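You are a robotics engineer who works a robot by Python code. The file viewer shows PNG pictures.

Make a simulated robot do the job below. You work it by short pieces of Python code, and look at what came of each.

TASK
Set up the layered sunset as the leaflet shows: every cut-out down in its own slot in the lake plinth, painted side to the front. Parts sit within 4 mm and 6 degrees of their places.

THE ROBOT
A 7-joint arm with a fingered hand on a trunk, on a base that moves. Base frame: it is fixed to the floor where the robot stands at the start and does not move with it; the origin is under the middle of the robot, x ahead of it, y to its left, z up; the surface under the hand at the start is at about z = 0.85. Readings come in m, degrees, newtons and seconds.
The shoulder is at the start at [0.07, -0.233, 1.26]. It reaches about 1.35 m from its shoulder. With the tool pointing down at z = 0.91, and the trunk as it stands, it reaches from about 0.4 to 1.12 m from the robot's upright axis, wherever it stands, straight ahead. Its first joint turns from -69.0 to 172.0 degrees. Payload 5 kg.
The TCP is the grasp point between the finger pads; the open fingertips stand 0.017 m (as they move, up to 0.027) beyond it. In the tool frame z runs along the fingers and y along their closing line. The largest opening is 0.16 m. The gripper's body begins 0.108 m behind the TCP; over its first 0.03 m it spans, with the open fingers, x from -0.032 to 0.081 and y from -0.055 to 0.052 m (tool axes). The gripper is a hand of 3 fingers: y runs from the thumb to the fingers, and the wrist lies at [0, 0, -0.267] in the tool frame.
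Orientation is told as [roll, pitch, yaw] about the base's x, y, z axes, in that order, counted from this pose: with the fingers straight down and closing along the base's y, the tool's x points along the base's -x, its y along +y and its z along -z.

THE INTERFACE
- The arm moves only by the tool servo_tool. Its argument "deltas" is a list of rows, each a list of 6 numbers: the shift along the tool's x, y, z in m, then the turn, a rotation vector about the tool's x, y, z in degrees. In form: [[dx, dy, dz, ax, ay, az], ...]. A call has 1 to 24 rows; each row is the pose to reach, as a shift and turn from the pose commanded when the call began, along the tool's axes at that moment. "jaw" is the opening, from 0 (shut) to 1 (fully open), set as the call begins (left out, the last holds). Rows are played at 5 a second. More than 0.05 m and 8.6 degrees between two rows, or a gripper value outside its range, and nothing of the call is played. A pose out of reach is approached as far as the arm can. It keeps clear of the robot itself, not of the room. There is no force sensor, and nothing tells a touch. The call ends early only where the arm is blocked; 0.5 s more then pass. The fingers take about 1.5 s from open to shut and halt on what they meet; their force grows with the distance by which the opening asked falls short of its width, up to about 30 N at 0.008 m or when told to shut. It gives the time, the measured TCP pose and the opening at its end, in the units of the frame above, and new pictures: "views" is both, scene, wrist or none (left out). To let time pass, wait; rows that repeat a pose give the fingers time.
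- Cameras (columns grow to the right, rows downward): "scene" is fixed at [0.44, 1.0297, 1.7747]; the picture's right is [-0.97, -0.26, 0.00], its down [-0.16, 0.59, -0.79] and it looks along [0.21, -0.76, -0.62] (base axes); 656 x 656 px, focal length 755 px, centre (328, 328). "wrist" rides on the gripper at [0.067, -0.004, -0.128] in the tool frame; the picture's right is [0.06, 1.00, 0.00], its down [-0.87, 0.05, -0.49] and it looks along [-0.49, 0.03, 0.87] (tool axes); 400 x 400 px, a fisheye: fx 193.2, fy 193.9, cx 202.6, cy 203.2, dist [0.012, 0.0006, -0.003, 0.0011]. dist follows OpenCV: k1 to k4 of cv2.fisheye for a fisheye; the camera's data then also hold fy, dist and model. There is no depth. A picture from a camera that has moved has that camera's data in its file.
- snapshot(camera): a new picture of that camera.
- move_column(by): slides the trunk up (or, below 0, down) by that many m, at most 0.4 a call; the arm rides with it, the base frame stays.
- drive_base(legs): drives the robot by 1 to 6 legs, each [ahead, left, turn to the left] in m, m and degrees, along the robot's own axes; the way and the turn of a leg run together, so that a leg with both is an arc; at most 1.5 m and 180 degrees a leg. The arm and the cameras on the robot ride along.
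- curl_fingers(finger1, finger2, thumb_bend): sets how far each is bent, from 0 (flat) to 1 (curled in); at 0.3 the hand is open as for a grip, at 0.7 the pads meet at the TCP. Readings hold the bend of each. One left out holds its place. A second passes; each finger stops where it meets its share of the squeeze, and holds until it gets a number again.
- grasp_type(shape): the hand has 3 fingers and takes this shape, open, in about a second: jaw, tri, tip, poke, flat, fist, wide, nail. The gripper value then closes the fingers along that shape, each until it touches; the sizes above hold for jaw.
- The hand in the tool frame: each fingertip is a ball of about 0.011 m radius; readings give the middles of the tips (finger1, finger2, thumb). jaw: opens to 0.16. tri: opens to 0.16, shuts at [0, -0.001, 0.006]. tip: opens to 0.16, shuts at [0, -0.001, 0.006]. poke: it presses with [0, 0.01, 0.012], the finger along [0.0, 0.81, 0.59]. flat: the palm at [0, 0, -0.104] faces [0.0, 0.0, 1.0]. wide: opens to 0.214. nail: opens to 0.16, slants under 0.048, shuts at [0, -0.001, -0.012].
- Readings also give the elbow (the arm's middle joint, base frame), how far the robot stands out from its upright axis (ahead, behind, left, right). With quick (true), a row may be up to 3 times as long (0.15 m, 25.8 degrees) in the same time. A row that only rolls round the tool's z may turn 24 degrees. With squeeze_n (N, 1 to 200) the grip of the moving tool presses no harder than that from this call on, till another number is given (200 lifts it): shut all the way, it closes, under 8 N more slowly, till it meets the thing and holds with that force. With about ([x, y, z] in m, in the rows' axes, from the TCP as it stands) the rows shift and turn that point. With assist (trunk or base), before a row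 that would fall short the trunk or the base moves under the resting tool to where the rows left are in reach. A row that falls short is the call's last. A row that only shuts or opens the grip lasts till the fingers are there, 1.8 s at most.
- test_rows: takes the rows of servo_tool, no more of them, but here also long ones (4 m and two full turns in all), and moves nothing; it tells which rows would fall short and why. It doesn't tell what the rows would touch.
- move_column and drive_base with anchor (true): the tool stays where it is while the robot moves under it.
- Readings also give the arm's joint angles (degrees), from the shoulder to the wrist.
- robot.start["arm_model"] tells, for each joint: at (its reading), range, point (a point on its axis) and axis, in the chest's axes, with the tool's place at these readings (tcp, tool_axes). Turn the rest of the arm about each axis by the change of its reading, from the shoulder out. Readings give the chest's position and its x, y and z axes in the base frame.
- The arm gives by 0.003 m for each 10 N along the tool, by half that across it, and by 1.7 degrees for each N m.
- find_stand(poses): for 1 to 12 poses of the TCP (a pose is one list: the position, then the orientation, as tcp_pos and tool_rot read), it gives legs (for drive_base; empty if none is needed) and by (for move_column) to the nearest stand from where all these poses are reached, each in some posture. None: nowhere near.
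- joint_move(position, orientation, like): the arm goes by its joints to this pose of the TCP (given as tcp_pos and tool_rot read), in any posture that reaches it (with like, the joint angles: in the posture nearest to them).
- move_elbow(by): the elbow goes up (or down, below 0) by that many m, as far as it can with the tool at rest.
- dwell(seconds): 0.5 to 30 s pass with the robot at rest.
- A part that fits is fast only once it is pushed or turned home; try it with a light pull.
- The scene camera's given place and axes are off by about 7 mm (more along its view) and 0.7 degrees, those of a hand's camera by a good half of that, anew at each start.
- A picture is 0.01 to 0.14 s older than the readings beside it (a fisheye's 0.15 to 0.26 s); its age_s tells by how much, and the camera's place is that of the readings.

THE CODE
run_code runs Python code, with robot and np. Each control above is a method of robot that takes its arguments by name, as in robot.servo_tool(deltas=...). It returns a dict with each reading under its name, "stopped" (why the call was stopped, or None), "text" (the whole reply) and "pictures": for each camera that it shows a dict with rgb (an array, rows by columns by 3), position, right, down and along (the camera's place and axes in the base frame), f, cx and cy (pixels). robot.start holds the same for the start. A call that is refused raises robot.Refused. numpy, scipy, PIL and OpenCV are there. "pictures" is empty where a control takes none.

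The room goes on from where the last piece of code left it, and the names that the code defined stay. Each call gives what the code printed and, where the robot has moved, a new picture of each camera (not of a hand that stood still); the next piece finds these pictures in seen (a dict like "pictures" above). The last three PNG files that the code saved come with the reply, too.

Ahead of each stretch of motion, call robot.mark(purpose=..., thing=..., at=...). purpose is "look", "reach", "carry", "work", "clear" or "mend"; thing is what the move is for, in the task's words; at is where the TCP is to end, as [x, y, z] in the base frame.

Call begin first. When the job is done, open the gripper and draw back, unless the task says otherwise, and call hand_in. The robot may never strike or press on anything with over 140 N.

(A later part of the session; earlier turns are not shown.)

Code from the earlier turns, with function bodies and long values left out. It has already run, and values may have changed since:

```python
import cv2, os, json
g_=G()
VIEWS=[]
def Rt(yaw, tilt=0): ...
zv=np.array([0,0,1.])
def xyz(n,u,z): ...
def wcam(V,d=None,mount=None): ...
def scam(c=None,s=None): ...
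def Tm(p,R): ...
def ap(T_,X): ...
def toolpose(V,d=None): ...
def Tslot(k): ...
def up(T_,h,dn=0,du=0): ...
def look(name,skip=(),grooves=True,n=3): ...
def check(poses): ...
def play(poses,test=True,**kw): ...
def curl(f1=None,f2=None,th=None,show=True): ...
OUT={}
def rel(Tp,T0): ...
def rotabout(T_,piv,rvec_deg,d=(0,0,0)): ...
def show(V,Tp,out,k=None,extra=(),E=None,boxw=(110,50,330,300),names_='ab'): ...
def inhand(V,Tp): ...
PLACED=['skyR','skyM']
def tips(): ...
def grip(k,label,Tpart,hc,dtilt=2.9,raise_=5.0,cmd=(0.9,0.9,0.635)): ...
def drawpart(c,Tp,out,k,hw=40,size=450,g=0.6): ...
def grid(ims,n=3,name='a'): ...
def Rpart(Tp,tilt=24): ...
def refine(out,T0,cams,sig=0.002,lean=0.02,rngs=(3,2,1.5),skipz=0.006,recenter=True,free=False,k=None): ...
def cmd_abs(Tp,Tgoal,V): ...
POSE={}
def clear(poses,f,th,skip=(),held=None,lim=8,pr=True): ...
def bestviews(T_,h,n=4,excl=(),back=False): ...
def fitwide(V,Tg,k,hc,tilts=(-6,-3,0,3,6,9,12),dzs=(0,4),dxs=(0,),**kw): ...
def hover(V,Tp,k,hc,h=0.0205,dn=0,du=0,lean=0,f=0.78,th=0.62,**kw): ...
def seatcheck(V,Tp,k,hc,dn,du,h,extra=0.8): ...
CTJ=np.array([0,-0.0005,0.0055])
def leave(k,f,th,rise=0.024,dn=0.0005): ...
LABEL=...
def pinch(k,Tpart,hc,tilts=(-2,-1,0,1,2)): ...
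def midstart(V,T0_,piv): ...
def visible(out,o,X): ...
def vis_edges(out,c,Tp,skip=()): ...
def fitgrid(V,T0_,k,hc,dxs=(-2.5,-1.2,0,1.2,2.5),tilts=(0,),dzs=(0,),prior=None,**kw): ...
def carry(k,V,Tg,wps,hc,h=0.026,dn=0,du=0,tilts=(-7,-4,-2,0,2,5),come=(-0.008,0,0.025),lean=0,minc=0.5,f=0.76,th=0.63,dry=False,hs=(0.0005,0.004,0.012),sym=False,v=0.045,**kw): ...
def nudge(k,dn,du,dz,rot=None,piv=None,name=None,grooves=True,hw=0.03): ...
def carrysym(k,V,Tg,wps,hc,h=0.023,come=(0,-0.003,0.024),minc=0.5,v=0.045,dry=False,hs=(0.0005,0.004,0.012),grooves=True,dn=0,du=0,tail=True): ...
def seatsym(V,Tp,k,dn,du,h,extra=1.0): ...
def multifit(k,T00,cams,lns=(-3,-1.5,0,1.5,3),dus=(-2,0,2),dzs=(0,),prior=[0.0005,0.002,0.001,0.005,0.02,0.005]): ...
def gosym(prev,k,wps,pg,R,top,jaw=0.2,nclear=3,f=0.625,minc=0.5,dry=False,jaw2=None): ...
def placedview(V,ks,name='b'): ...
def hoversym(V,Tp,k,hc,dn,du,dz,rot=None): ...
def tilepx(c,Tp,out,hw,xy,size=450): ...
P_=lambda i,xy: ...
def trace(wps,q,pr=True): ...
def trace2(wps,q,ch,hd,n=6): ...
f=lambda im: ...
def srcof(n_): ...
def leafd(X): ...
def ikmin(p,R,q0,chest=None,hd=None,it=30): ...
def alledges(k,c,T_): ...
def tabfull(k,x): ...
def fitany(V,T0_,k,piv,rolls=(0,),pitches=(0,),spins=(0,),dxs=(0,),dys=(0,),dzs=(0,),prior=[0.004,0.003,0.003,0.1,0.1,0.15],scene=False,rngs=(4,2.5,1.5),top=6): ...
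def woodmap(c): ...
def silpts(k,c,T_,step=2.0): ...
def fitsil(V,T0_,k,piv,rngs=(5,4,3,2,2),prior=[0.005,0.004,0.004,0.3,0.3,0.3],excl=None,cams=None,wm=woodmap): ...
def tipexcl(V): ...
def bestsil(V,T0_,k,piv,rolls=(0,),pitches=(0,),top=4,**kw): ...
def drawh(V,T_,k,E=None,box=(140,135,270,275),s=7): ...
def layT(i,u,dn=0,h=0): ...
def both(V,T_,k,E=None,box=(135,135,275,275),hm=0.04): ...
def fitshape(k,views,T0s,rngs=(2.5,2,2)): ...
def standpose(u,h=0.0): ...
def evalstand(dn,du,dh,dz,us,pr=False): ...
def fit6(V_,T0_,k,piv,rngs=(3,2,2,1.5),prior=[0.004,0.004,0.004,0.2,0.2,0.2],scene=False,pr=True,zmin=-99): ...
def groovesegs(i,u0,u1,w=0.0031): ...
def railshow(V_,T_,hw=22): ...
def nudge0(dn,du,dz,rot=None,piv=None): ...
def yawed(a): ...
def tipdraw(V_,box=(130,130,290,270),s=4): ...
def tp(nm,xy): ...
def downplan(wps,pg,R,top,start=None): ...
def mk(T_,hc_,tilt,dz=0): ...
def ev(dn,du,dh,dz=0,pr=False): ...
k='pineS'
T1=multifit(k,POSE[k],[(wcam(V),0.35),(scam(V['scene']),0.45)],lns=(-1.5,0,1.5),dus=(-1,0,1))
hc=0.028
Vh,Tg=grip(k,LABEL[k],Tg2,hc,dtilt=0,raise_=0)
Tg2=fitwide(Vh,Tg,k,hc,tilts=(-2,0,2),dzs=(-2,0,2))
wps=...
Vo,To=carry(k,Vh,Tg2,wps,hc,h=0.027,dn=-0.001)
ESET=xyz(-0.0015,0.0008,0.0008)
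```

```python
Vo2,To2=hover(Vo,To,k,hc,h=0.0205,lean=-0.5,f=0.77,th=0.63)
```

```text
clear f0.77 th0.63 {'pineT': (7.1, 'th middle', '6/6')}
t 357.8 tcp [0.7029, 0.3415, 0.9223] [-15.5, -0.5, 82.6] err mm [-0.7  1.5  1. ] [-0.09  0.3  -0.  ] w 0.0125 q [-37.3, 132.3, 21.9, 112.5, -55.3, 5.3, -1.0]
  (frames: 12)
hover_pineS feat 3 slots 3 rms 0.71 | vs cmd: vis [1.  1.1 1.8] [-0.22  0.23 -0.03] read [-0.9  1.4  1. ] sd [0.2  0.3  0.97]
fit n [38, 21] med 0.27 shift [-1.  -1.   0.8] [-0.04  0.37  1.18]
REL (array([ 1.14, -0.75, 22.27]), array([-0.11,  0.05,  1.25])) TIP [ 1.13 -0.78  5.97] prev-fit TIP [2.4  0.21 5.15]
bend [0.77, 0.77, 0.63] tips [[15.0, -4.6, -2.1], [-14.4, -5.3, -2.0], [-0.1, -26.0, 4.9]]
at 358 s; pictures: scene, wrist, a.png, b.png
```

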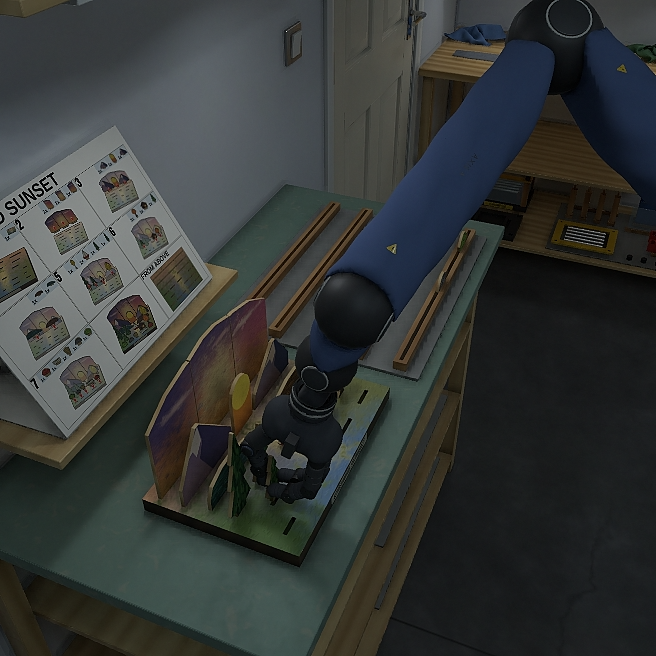

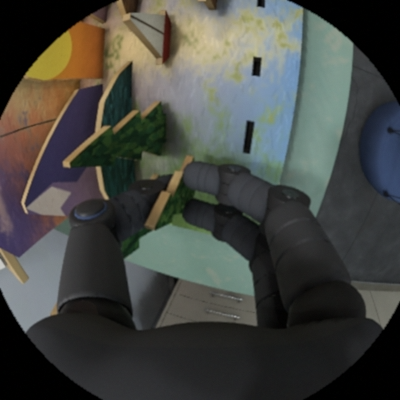

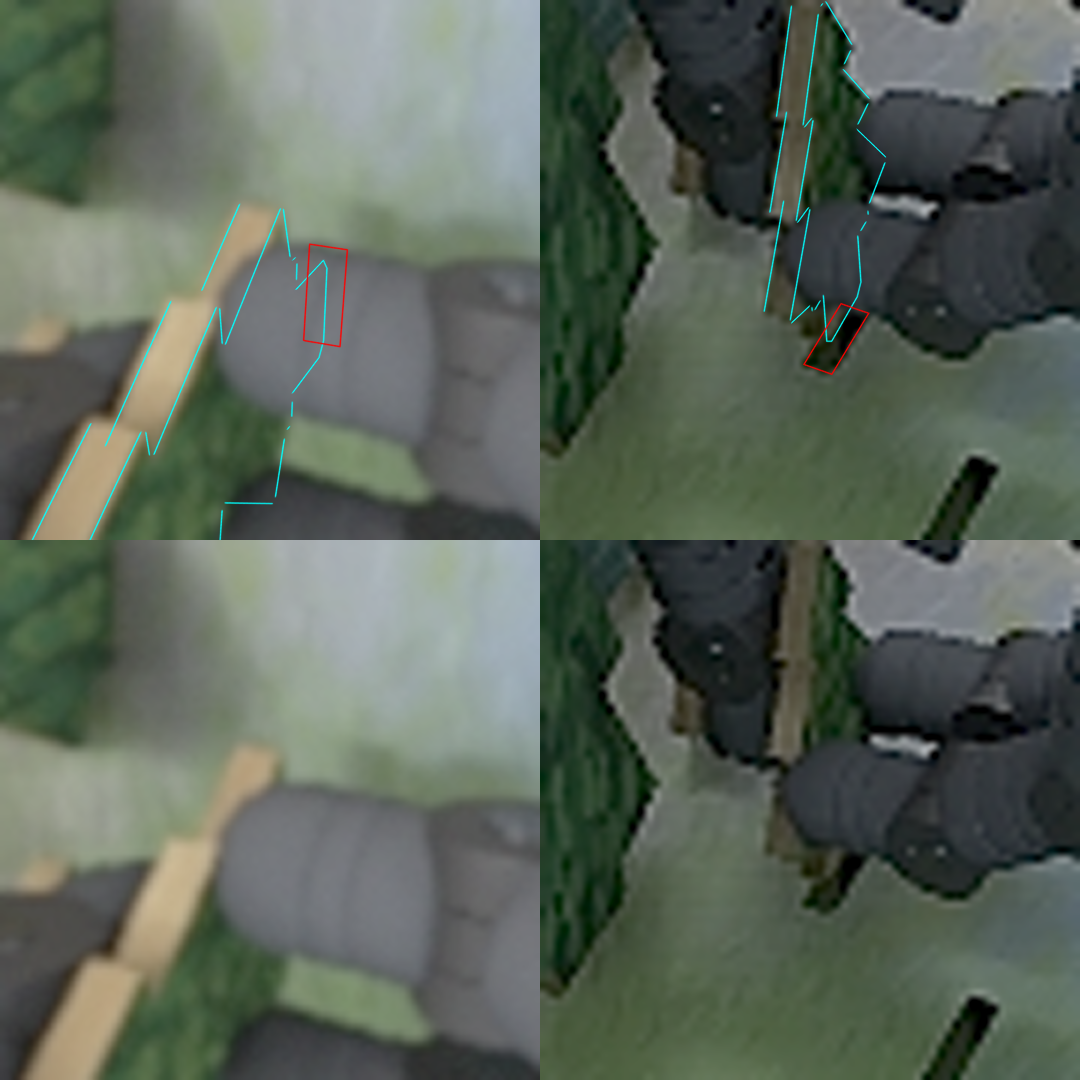

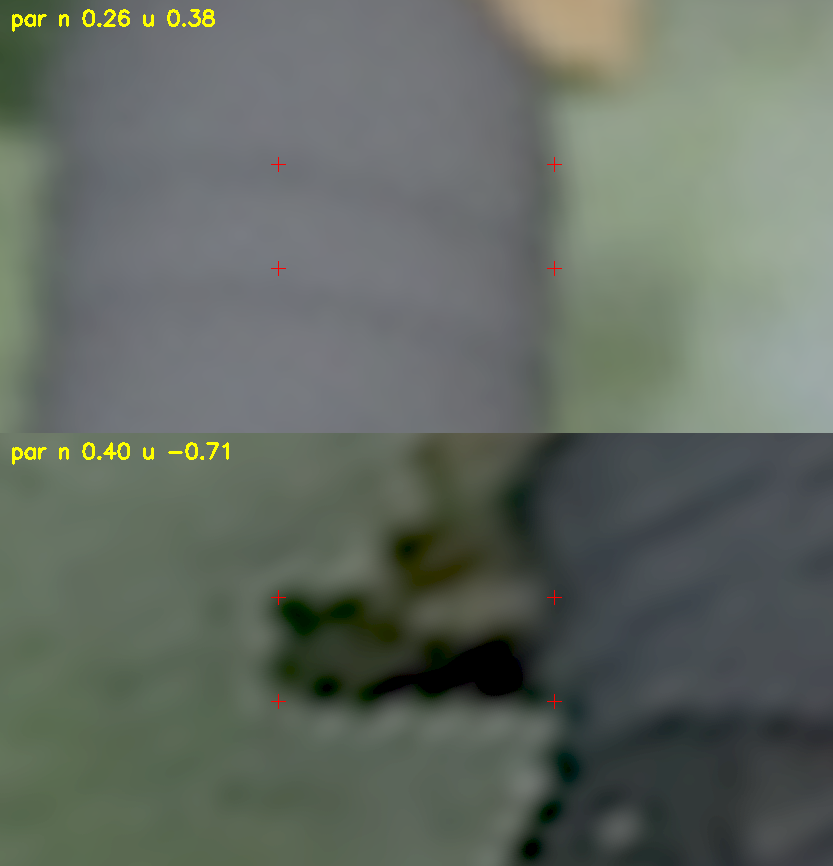

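```python
Vi,Ti=seatcheck(Vo2,To2,k,hc,-1.2,0.7,21.8)
```

```text
t 359.4 tcp [0.7016, 0.3427, 0.9006] [-15.6, -0.4, 82.6] err mm [-0.9  1.8  1.9] [-0.21  0.21 -0.01] w 0.0125 q [-39.1, 132.2, 21.7, 112.8, -54.0, 3.6, -0.5]
  (frames: 9)
in_pineS feat 3 slots 3 rms 0.91 | vs cmd: vis [0.9 0.9 4.7] [-0.31  0.14 -0.09] read [-1.1  1.7  1.9] sd [0.17 0.41 1.57]
[(1.26, 0), (1.26, 4), (1.43, 8), (2.18, 12), (1.8, 16)]
REL (array([ 0.03, -0.22,  2.68]), array([-0.01, -0.32,  1.28]))
bend [0.77, 0.77, 0.63] tips [[15.0, -4.6, -2.1], [-15.4, -4.4, -2.5], [-0.1, -26.0, 4.9]]
at 359 s; pictures: scene, wrist, a.png, b.png
```

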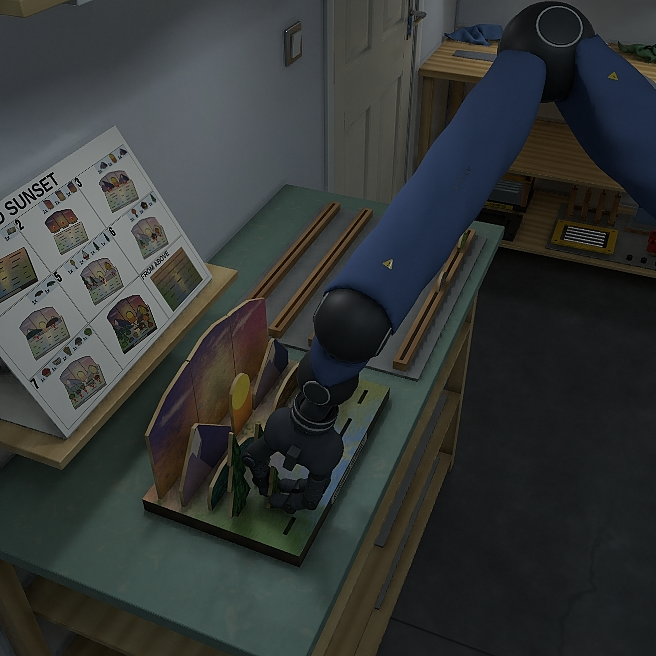

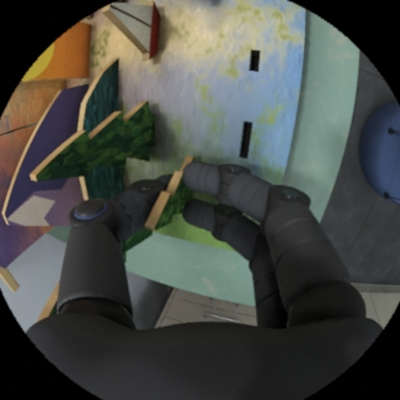

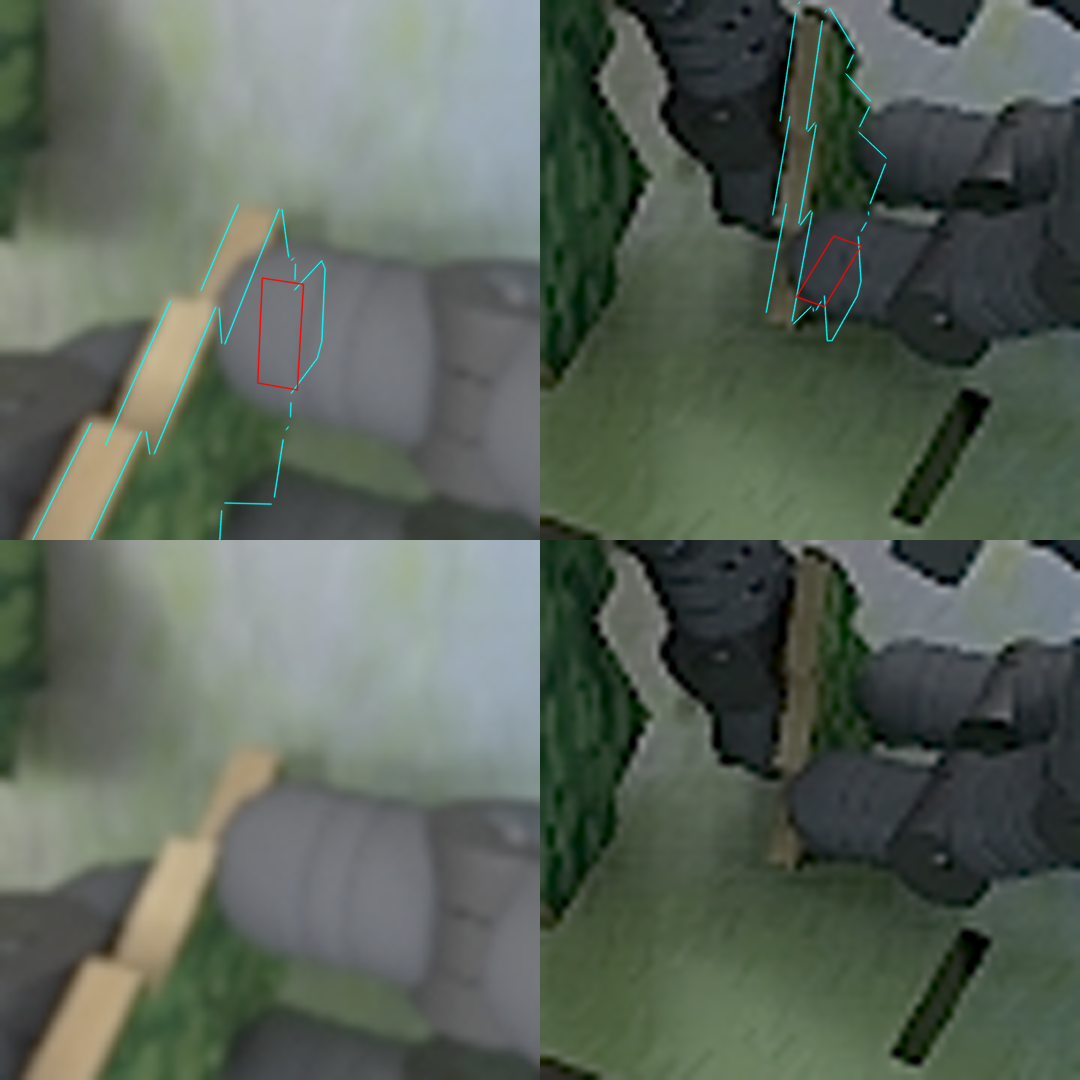

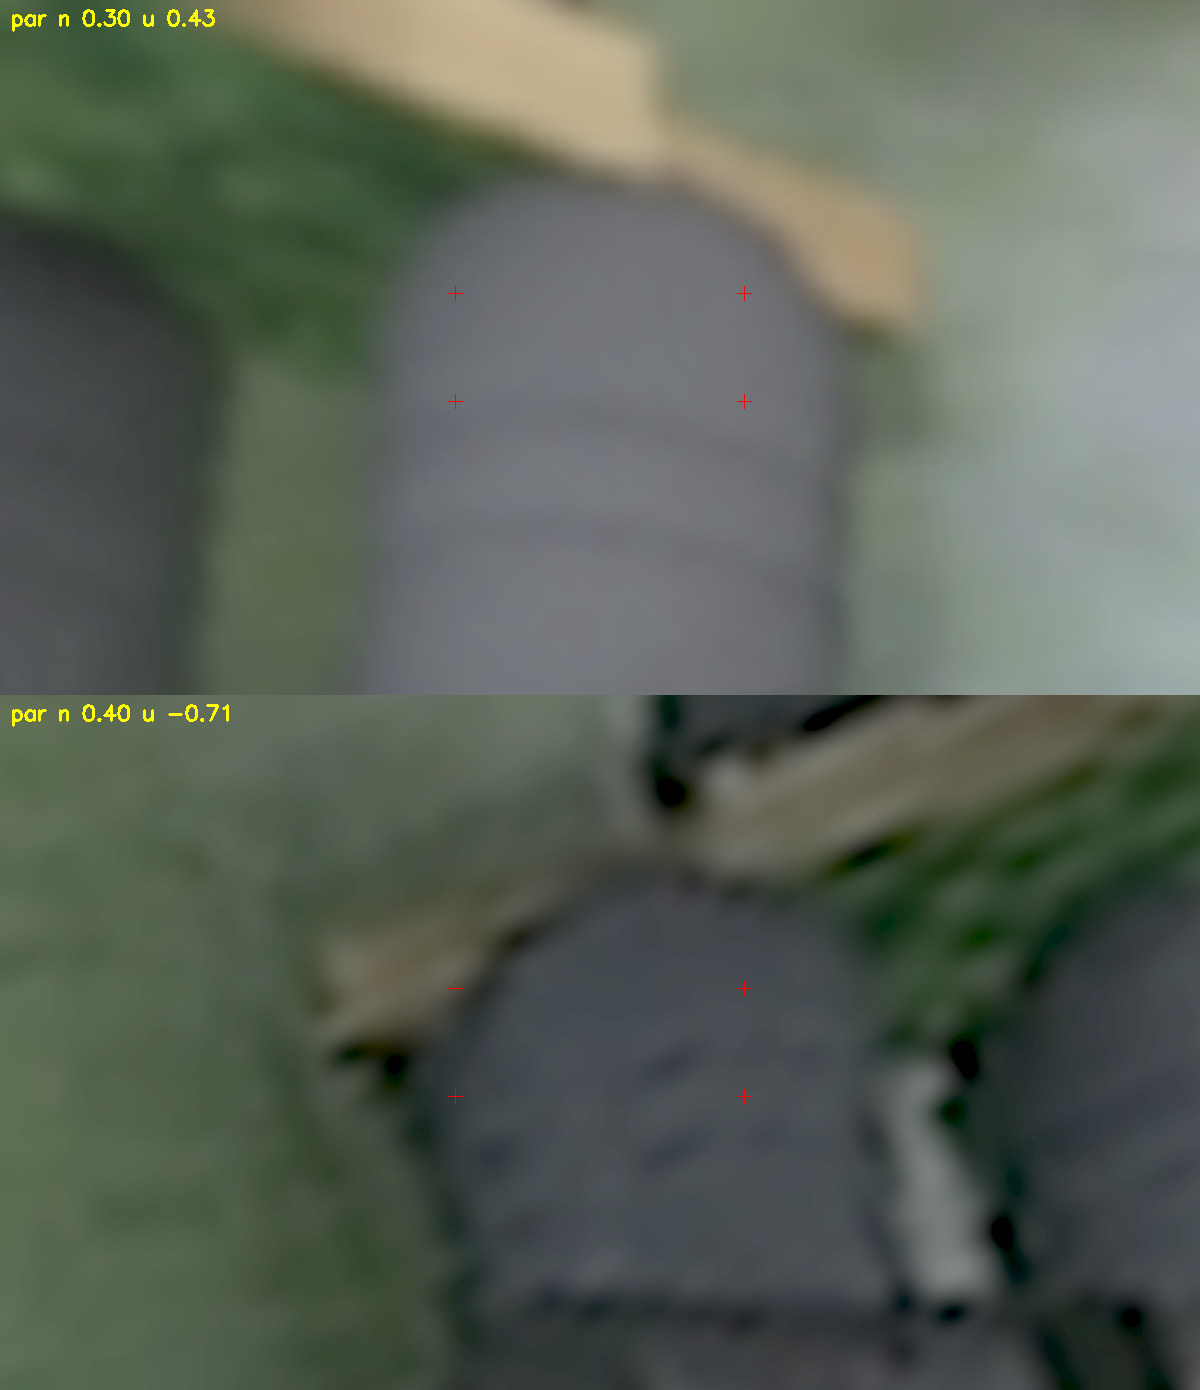

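```python
VN={v['name']:v for v in VIEWS}
BV={}
for kk,h in(('gbush',39),('rock',31),('reeds',44),('rbush',35)): BV[kk]=[b[0] for b in bestviews(POSE[kk],h,n=6,back=True)]; print(kk,bestviews(POSE[kk],h,n=6,back=True))
ims=[]
for kk in BV:
    for nm in BV[kk][:4]:
        a=drawpart(wcam(VN[nm]),POSE[kk],OUT[kk],kk,40,400); cv2.putText(a,kk+' '+nm,(10,20),0,0.6,(255,255,0),2); ims.append(a)
grid(ims,4)
```

```text
gbush [('held_brown', 52), ('held_cabin', 44), ('held_pineM', 33), ('preB', 28), ('curl2', 14), ('way2', 1)]
rock [('held_mtnB', 47), ('heldSun', 38), ('held_birch', 31), ('preB', 28), ('preSun', 24), ('atBrown', 15)]
reeds [('held_pineS', 57), ('held_cabin', 51), ('held_pineM', 48), ('curl2', 14), ('preSun', 10), ('start', 7)]
rbush [('level_low', 71), ('level_high', 67), ('stood', 67), ('held_pineT', 30), ('held_birch', 28), ('held_teal3', 27)]
at 359 s; pictures: a.png
```

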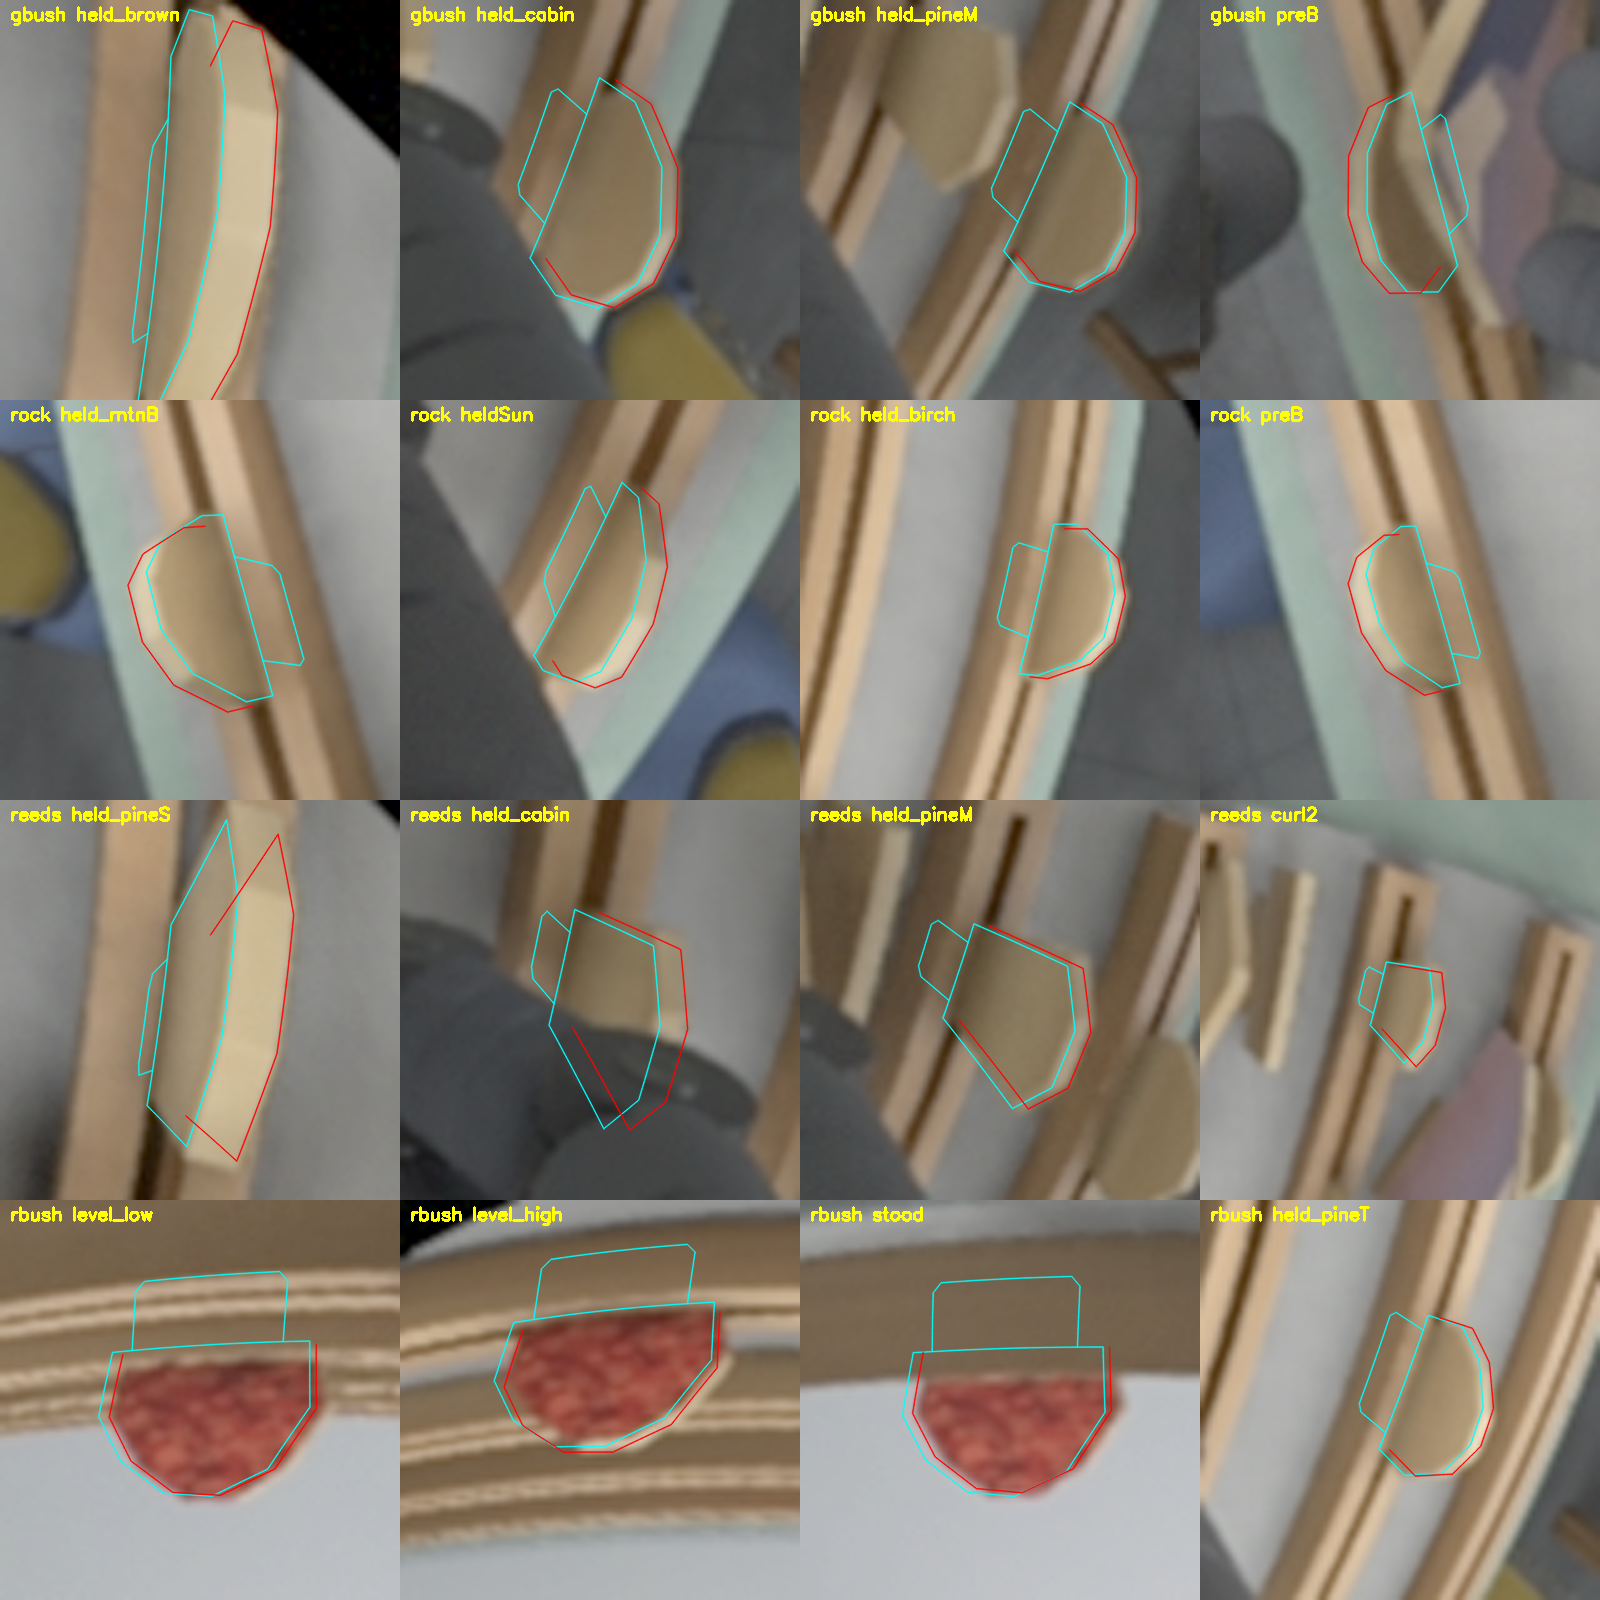

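```python
scl=scam(VN['left_orange']['scene']); scl2=scam(VN['laid']['scene'])
sets={'gbush':['held_brown','held_cabin','held_pineM','curl2','pre_cabin'],'rock':['held_mtnB','heldSun','held_birch','preB','preSun'],'reeds':['held_pineS','held_pineM','curl2','at_pineS','held_brown'],'rbush':['held_pineT','held_birch','level_high','after_drive','left_orange']}
OUT['reeds']=[(13,0),(20.5,36),(7,44.5),(-7,44.5),(-20.5,36),(-13,0)]
ims=[]
for kk,nms in sets.items():
    cams=[(wcam(VN[n]),0.45) for n in nms]+[(scl2,0.4)]
    o,T_=refine(OUT[kk],POSE[kk],cams,sig=0.0012,recenter=lambda P:(P[:,0].max()+P[:,0].min())/2)
    OUT[kk],POSE[kk]=o,T_
    ims+=[drawpart(c,T_,o,kk,40 if c.get('model') else 18,400) for c,s in cams[:3]+cams[-1:]]
grid(ims,4)
```

```text
outline [[26.6, 0.0], [28.2, 14.8], [18.8, 31.0], [7.3, 38.6], [-6.4, 38.1], [-19.9, 29.4], [-28.2, 15.1], [-26.5, 0.0]] pose (array([-0.34,  0.52, -0.  ]), array([ 0.  ,  0.46, -0.02])) med 0.57 [46, 26, 14, 28, 17, 40]
outline [[25.4, 0.0], [24.9, 9.1], [13.1, 23.7], [3.1, 30.1], [-8.9, 30.4], [-20.8, 23.0], [-25.4, 10.0], [-23.6, 0.0]] pose (array([-0.08,  0.55, -0.  ]), array([ 0.  ,  0.42, -0.02])) med 0.24 [33, 32, 19, 32, 31, 28]
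outline [[12.4, 0.0], [19.6, 35.2], [8.3, 42.7], [-7.4, 42.8], [-19.6, 35.1], [-12.6, 0.0]] pose (array([-0.04, -0.93, -0.  ]), array([-0.  , -0.25, -0.12])) med 0.5 [46, 43, 44, 46, 13, 47]
outline [[22.9, 0.0], [25.5, 16.1], [15.5, 29.5], [2.6, 36.1], [-9.8, 34.3], [-19.5, 25.3], [-25.5, 14.1], [-24.0, 0.0]] pose (array([ 0.21,  1.02, -0.  ]), array([-0.  ,  0.12, -0.16])) med 0.37 [34, 29, 29, 40, 10, 37]
at 359 s; pictures: a.png
```

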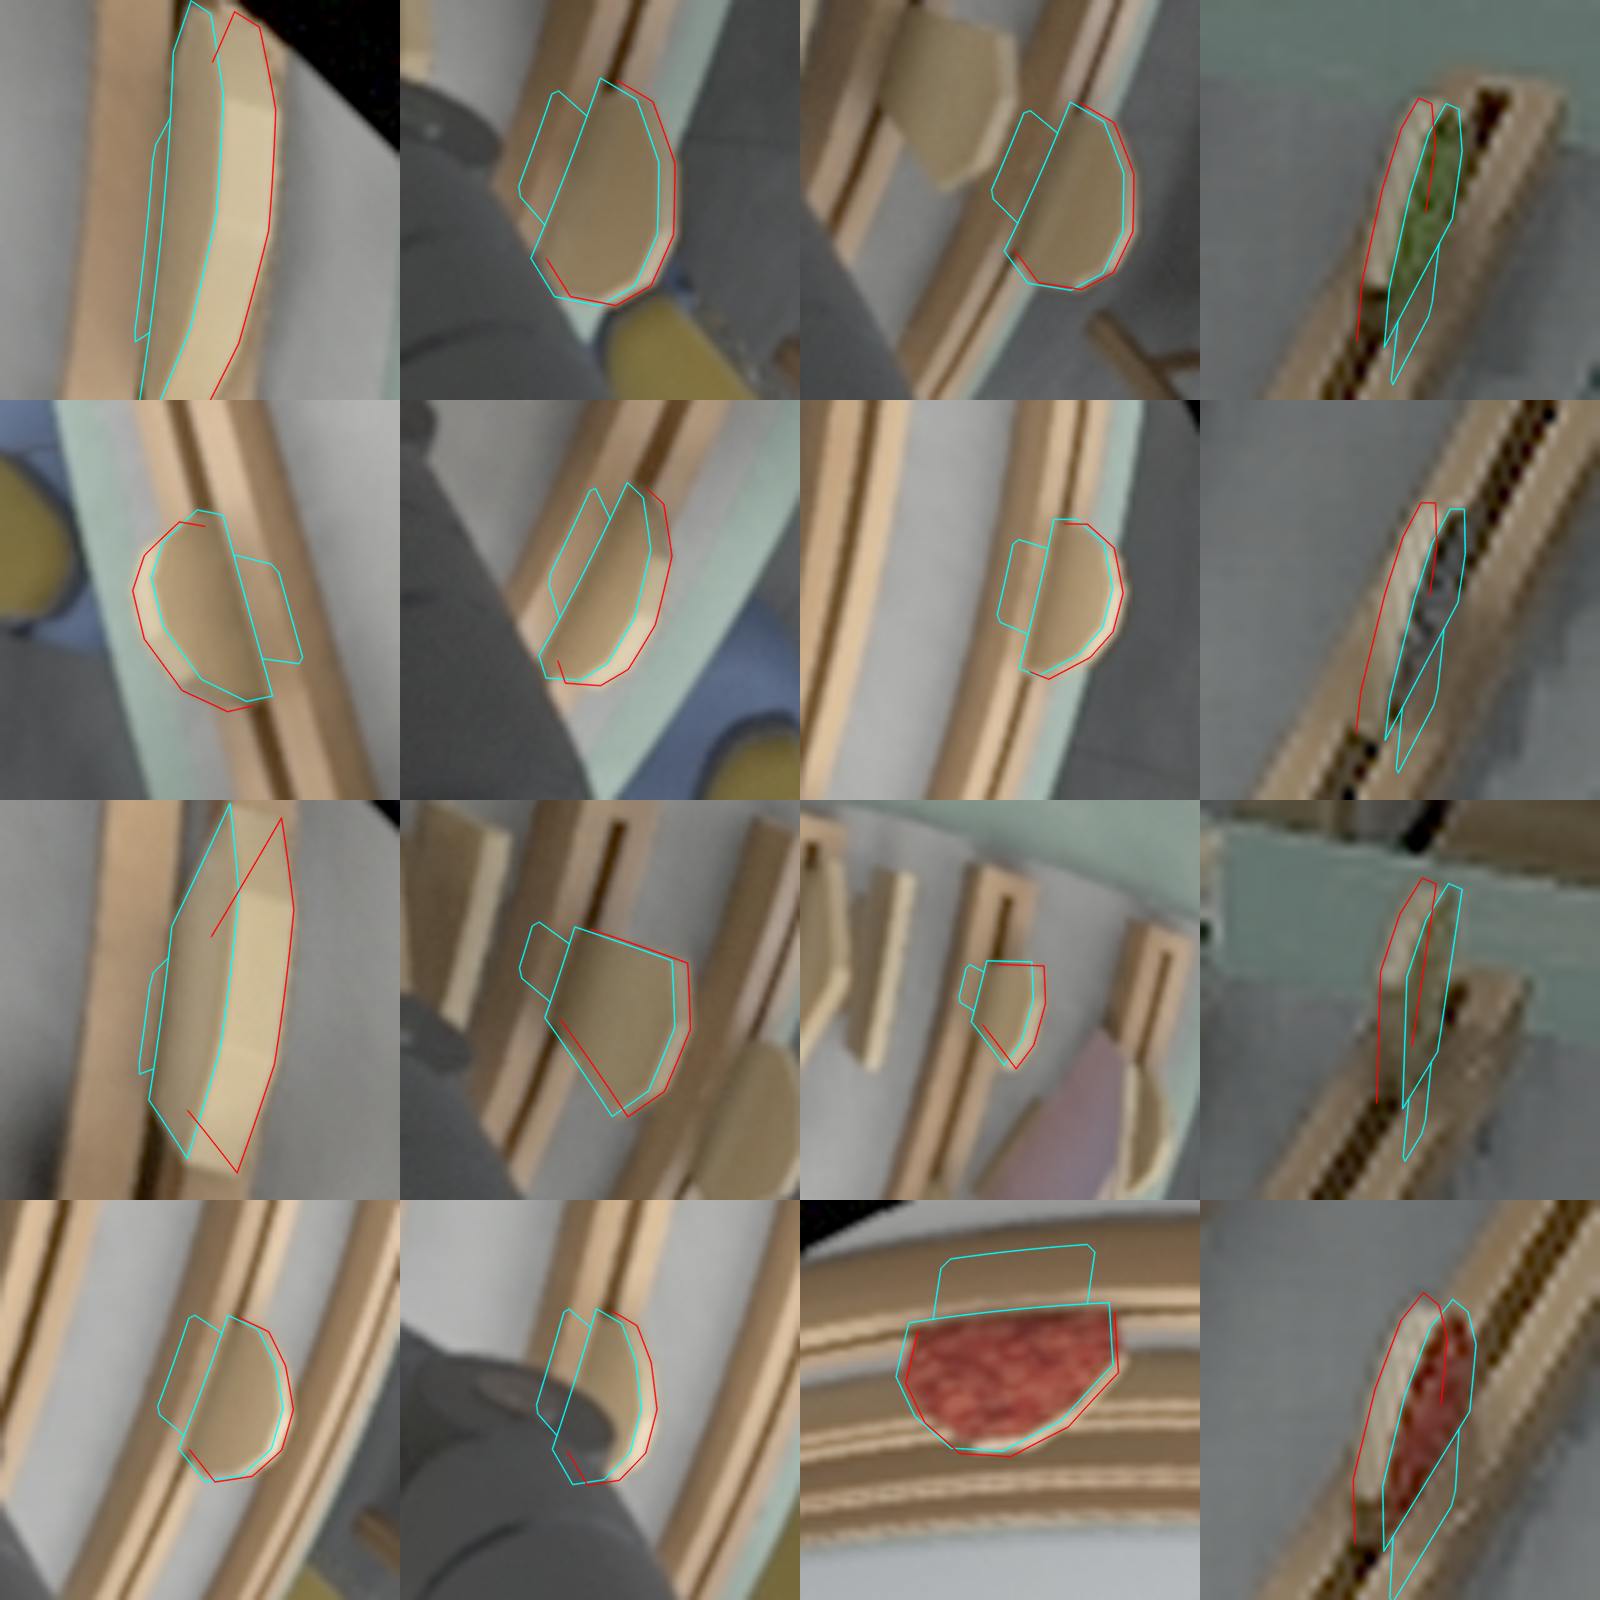

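```python
prev='pineS'; k='gbush'; hc=0.023
ESET=xyz(-0.0005,-0.0008,0.0012)
Rk=Rpart(POSE[k],0); pg=ap(POSE[k],[0,0.0035,hc])-Rk@CTJ-ESET
p0=g_.p.copy(); R=g_.R; pv,Rv=toolpose(Vi); dv=xyz(0.0005,0.001,0.002)
Pc=p0+R@np.array([0,-0.030,0.005])
ex=[(p0+xyz(0,0,0.005),R),(p0+xyz(0,-0.0005,0.022),R),(p0+xyz(-0.001,-0.001,0.048),R),(p0+xyz(-0.004,-0.002,0.074),R)]
wps=[(xyz(0.60,0.40,1.005),Rt(90,14)),(xyz(0.59,0.15,0.99),Rt(90,8)),(xyz(0.602,-0.30,0.975),Rt(90,1))]
pl=downplan(wps,pg,Rk,0.04,start=ex[-1])
PLACED.append(prev) if prev not in PLACED else None
print(len(pl),check((ex+pl)[1::2]+pl[-1:]))
clear([(p0+dv,R)]+[(p+dv,R_) for p,R_ in ex+pl[:2]],0.72,0.595,lim=12); clear(pl[1:],0.635,0.635,lim=15)
```

```text
25 (True, 'every row is in reach')
clear f0.72 th0.59 {'plinth': (8.7, 'f1 distal', '0/36'), 'pineT': (3.3, 'th middle', '0/36'), 'pineS': (4.4, 'th distal', '15/36')}
clear f0.64 th0.64 {'rail0': (12.0, 'th distal', '224/224'), 'gbush': (10.2, 'f1 distal', '224/224')}
at 359 s; pictures: scene, wrist
```

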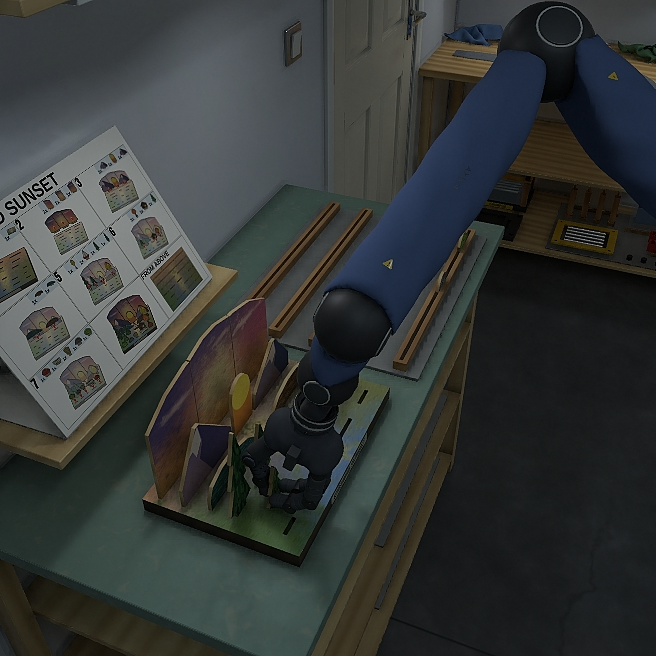

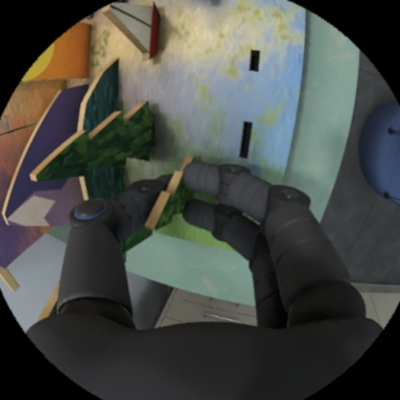

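```python
ex=[(p0+xyz(0,-0.0015,0.004),R),(p0+xyz(0,-0.003,0.022),R),(p0+xyz(-0.001,-0.003,0.048),R),(p0+xyz(-0.004,-0.004,0.074),R)]
pl=downplan(wps,pg,Rk,0.04,start=ex[-1])
robot.mark(purpose='clear',thing=LABEL[prev],at=pl[0][0].tolist())
curl(0.72,0.72,0.60)
play(ex+pl[:1],quiet=True)
robot.mark(purpose='reach',thing=LABEL[k],at=pg.tolist()); play(pl[1:],jaw=0.17); tips()
V=look('at_'+k,skip=PLACED); print((ap(np.linalg.inv(POSE[k])@Tm(*toolpose(V)),V['tips'])*1e3).round(1))
show(V,POSE[k],OUT[k],k); placedview(V,['pineS','pineT','pineM'])
```

```text
bend [0.72, 0.72, 0.6] tips [[15.1, 5.8, 4.7], [-14.5, 6.5, 4.3], [-0.2, -33.5, 4.8]] w 0.0264 None
t 367.0 tcp [0.5429, -0.4521, 0.9023] [0.6, 0.0, 82.6] err mm [-1.7  0.3  0.5] [ 0.02  0.14 -0.07] w 0.027 q [21.2, 119.0, -67.2, 73.0, -55.5, 37.4, -79.3]
bend [0.63, 0.63, 0.63] tips [[15.8, 23.2, 6.7], [-14.6, 24.4, 5.7], [-0.2, -24.9, 4.4]]
  (frames: 8)
at_gbush feat 69 slots 0 rms 0.68 | vs cmd: vis [-0.5 -0.9  2.7] [ 0.06  0.16 -0.12] read [-1.8  0.1  0.5] sd [0.13 0.19 0.4 ]
[[-23.8 -12.3  23.4]
 [-24.9  18.1  24.4]
 [ 24.4   3.6  25.6]]
at 367 s; pictures: scene, wrist, a.png, b.png
```

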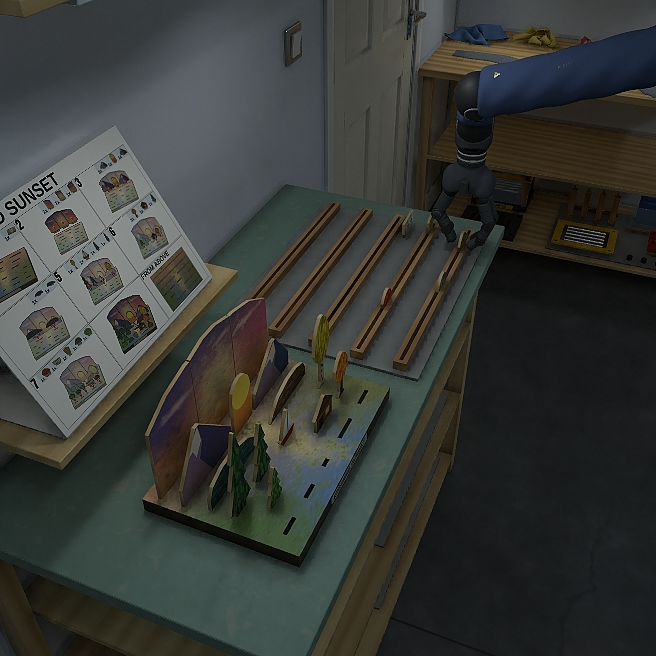

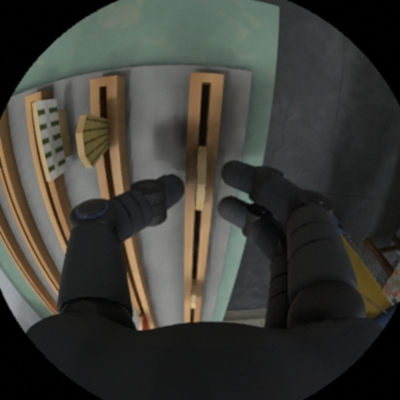

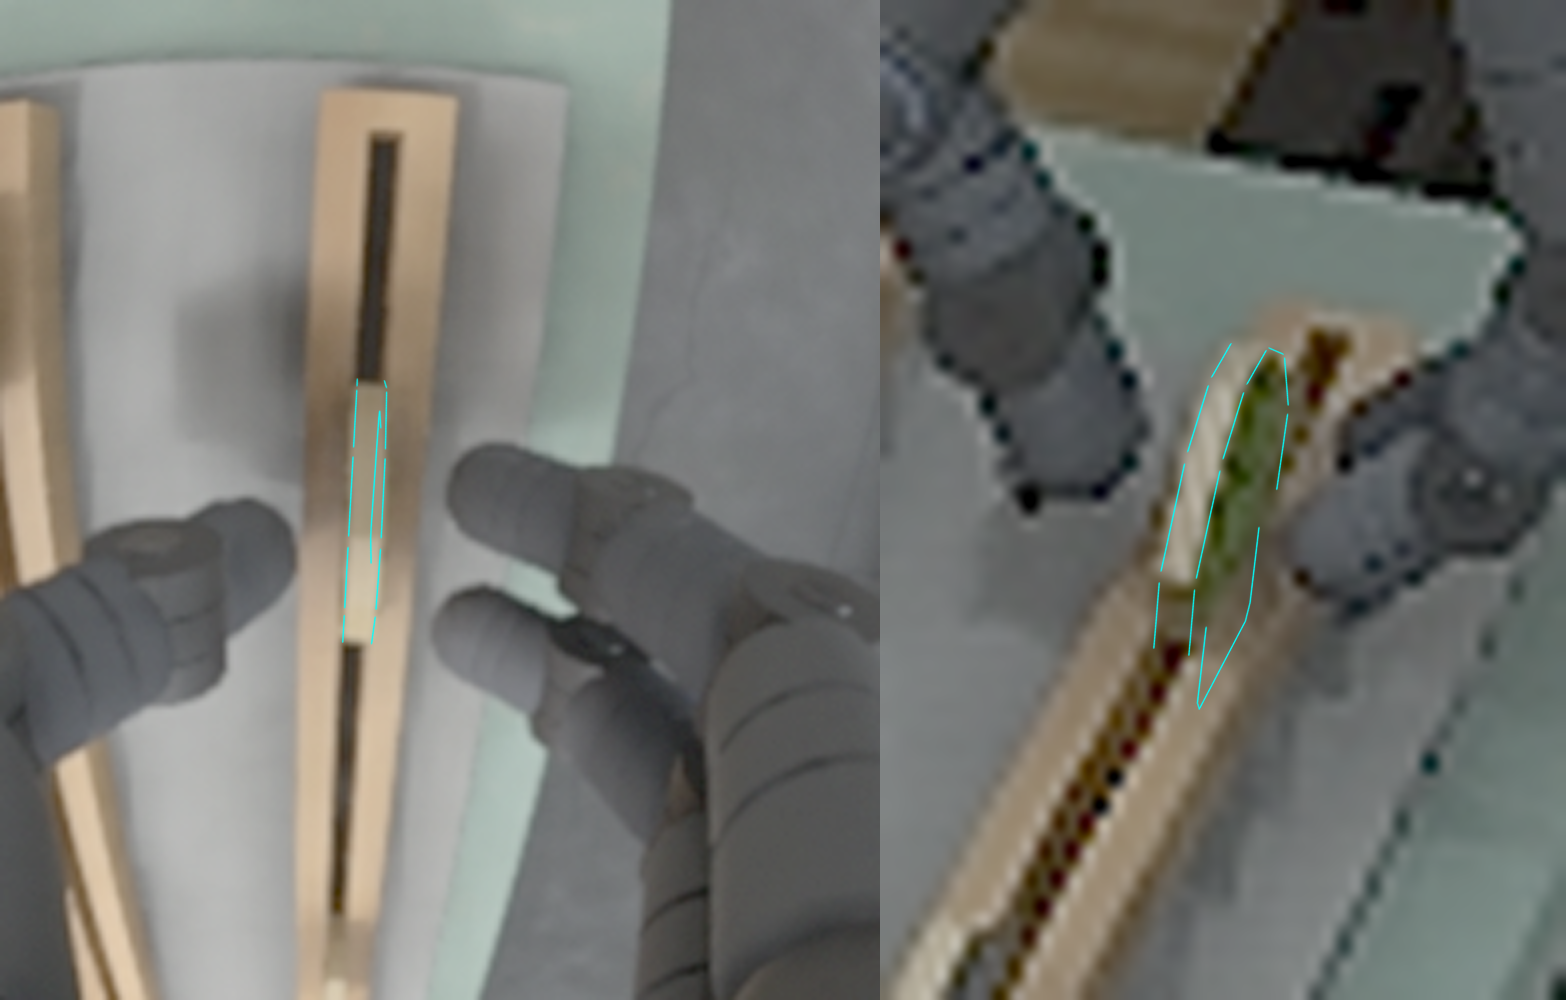

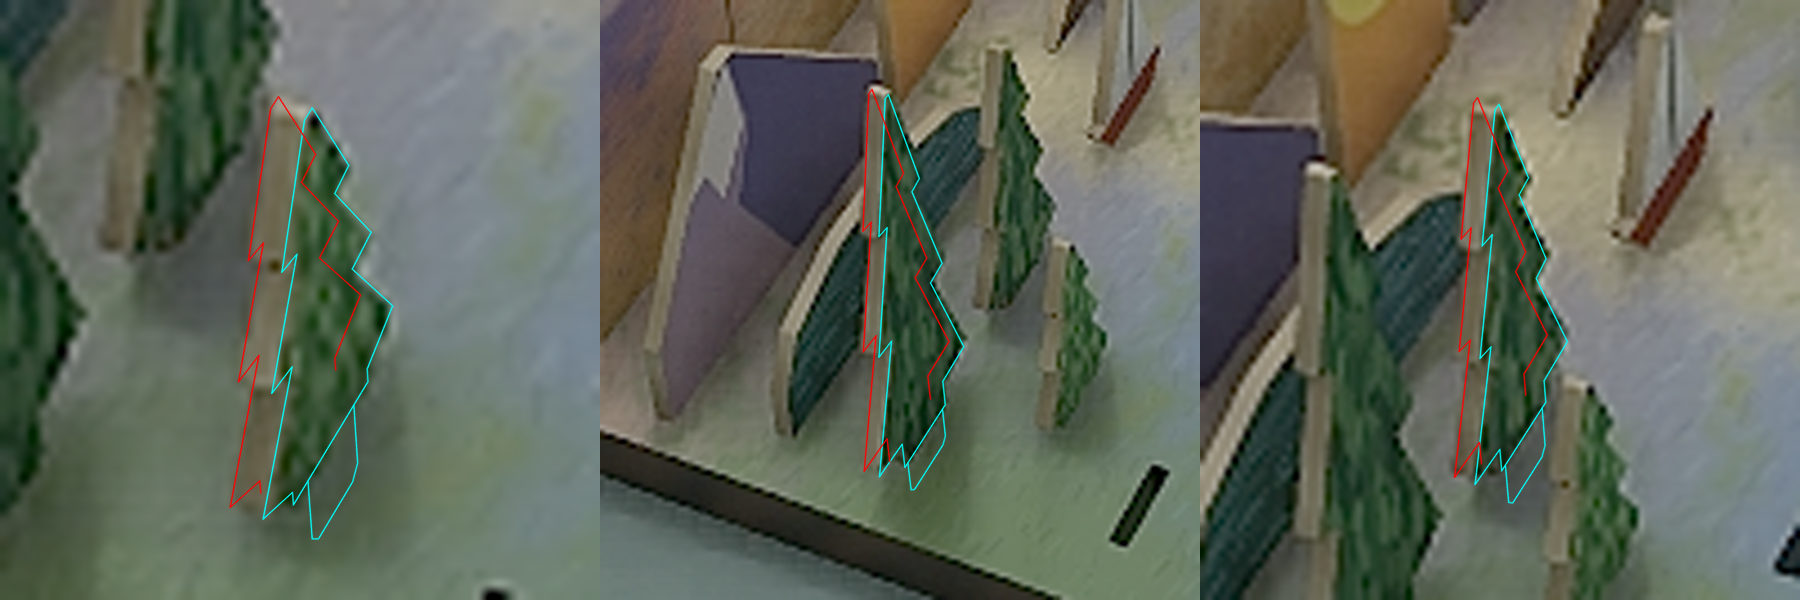

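```python
def startT(V_,T_,piv=-0.005):
    T0_=midstart(V_,T_,piv); return T0_
Vh=pinch(k,POSE[k],hc)
Tg=fitgrid(Vh,midstart(Vh,POSE[k],-0.005),k,hc,dxs=(-0.7,0,0.7),tilts=(0,),prior=[0.001,0.0004,0.0004,0.004,0.03,0.02]); inhand(Vh,Tg); print(rel(Tg,POSE[k]))
Tg=rotabout(POSE[k],0,[0,0,0],(0,0,0)) if abs(rel(Tg,POSE[k])[0][1])>1.5 else Tg
wps=[(g_.p+xyz(0,0,0.055),g_.R),(xyz(0.598,-0.28,0.975),None),(xyz(0.588,0.15,0.985),None),(xyz(0.598,0.45,0.98),None)]
Vo,To=carrysym(k,Vh,Tg,wps,hc,come=(-0.003,0.002,0.024),h=0.0235)
if Vo is not None: POSE.pop(k)
```

```text
bend [0.7, 0.7, 0.69] tips [[14.5, 10.8, 7.0], [-15.3, 11.1, 5.4], [-0.7, -11.7, 4.4]]
  (frames: 6)
held_gbush feat 64 slots 0 rms 0.55 | vs cmd: vis [-0.4 -1.1  1.4] [ 0.05  0.2  -0.13] read [-1.7  0.1  0.3] sd [0.14 0.19 0.4 ]
[(1.27, 0, 0, 0), (1.45, -0.7, 0, 0), (1.85, 0.7, 0, 0)]
fit n [30, 34] med 0.46 shift [ 0.  -0.5 -0.2] [-0.06 -0.55  0.1 ]
in hand: tilt -3.9 yaw 0.7 C [4.  1.2 1.2] h 27.8
(array([ 0.19, -0.8 , -0.29]), array([-0.08, -3.66, -0.82]))
clear f0.69 th0.69 {'rail0': (-10.7, 'PART', '0/238'), 'plinth': (3.1, 'PART', '238/238'), 'pineT': (5.5, 'th middle', '236/238')}
t 375.3 tcp [0.6835, 0.3815, 0.9294] [3.8, -0.1, 83.1] err mm [-0.6  1.4  0.5] [ 0.01  0.14 -0.09] w 0.0021 q [-41.9, 137.1, 24.2, 101.7, -56.0, 30.3, -5.6]
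bend [0.7, 0.7, 0.69] tips [[14.5, 10.8, 7.0], [-15.3, 11.1, 5.4], [-0.7, -11.7, 4.4]]
  (frames: 9)
over_gbush feat 4 slots 4 rms 0.97 | vs cmd: vis [-0.1  0.2  1. ] [-0.11  0.13 -0.12] read [-0.8  1.3  0.5] sd [0.22 0.32 0.74]
prev-fit REL (array([ 0.34,  1.15, 23.12]), array([-0.15, -0.07,  0.02])) TIP [0.36 1.1  6.82]
at 375 s; pictures: scene, wrist, b.png, a.png
```

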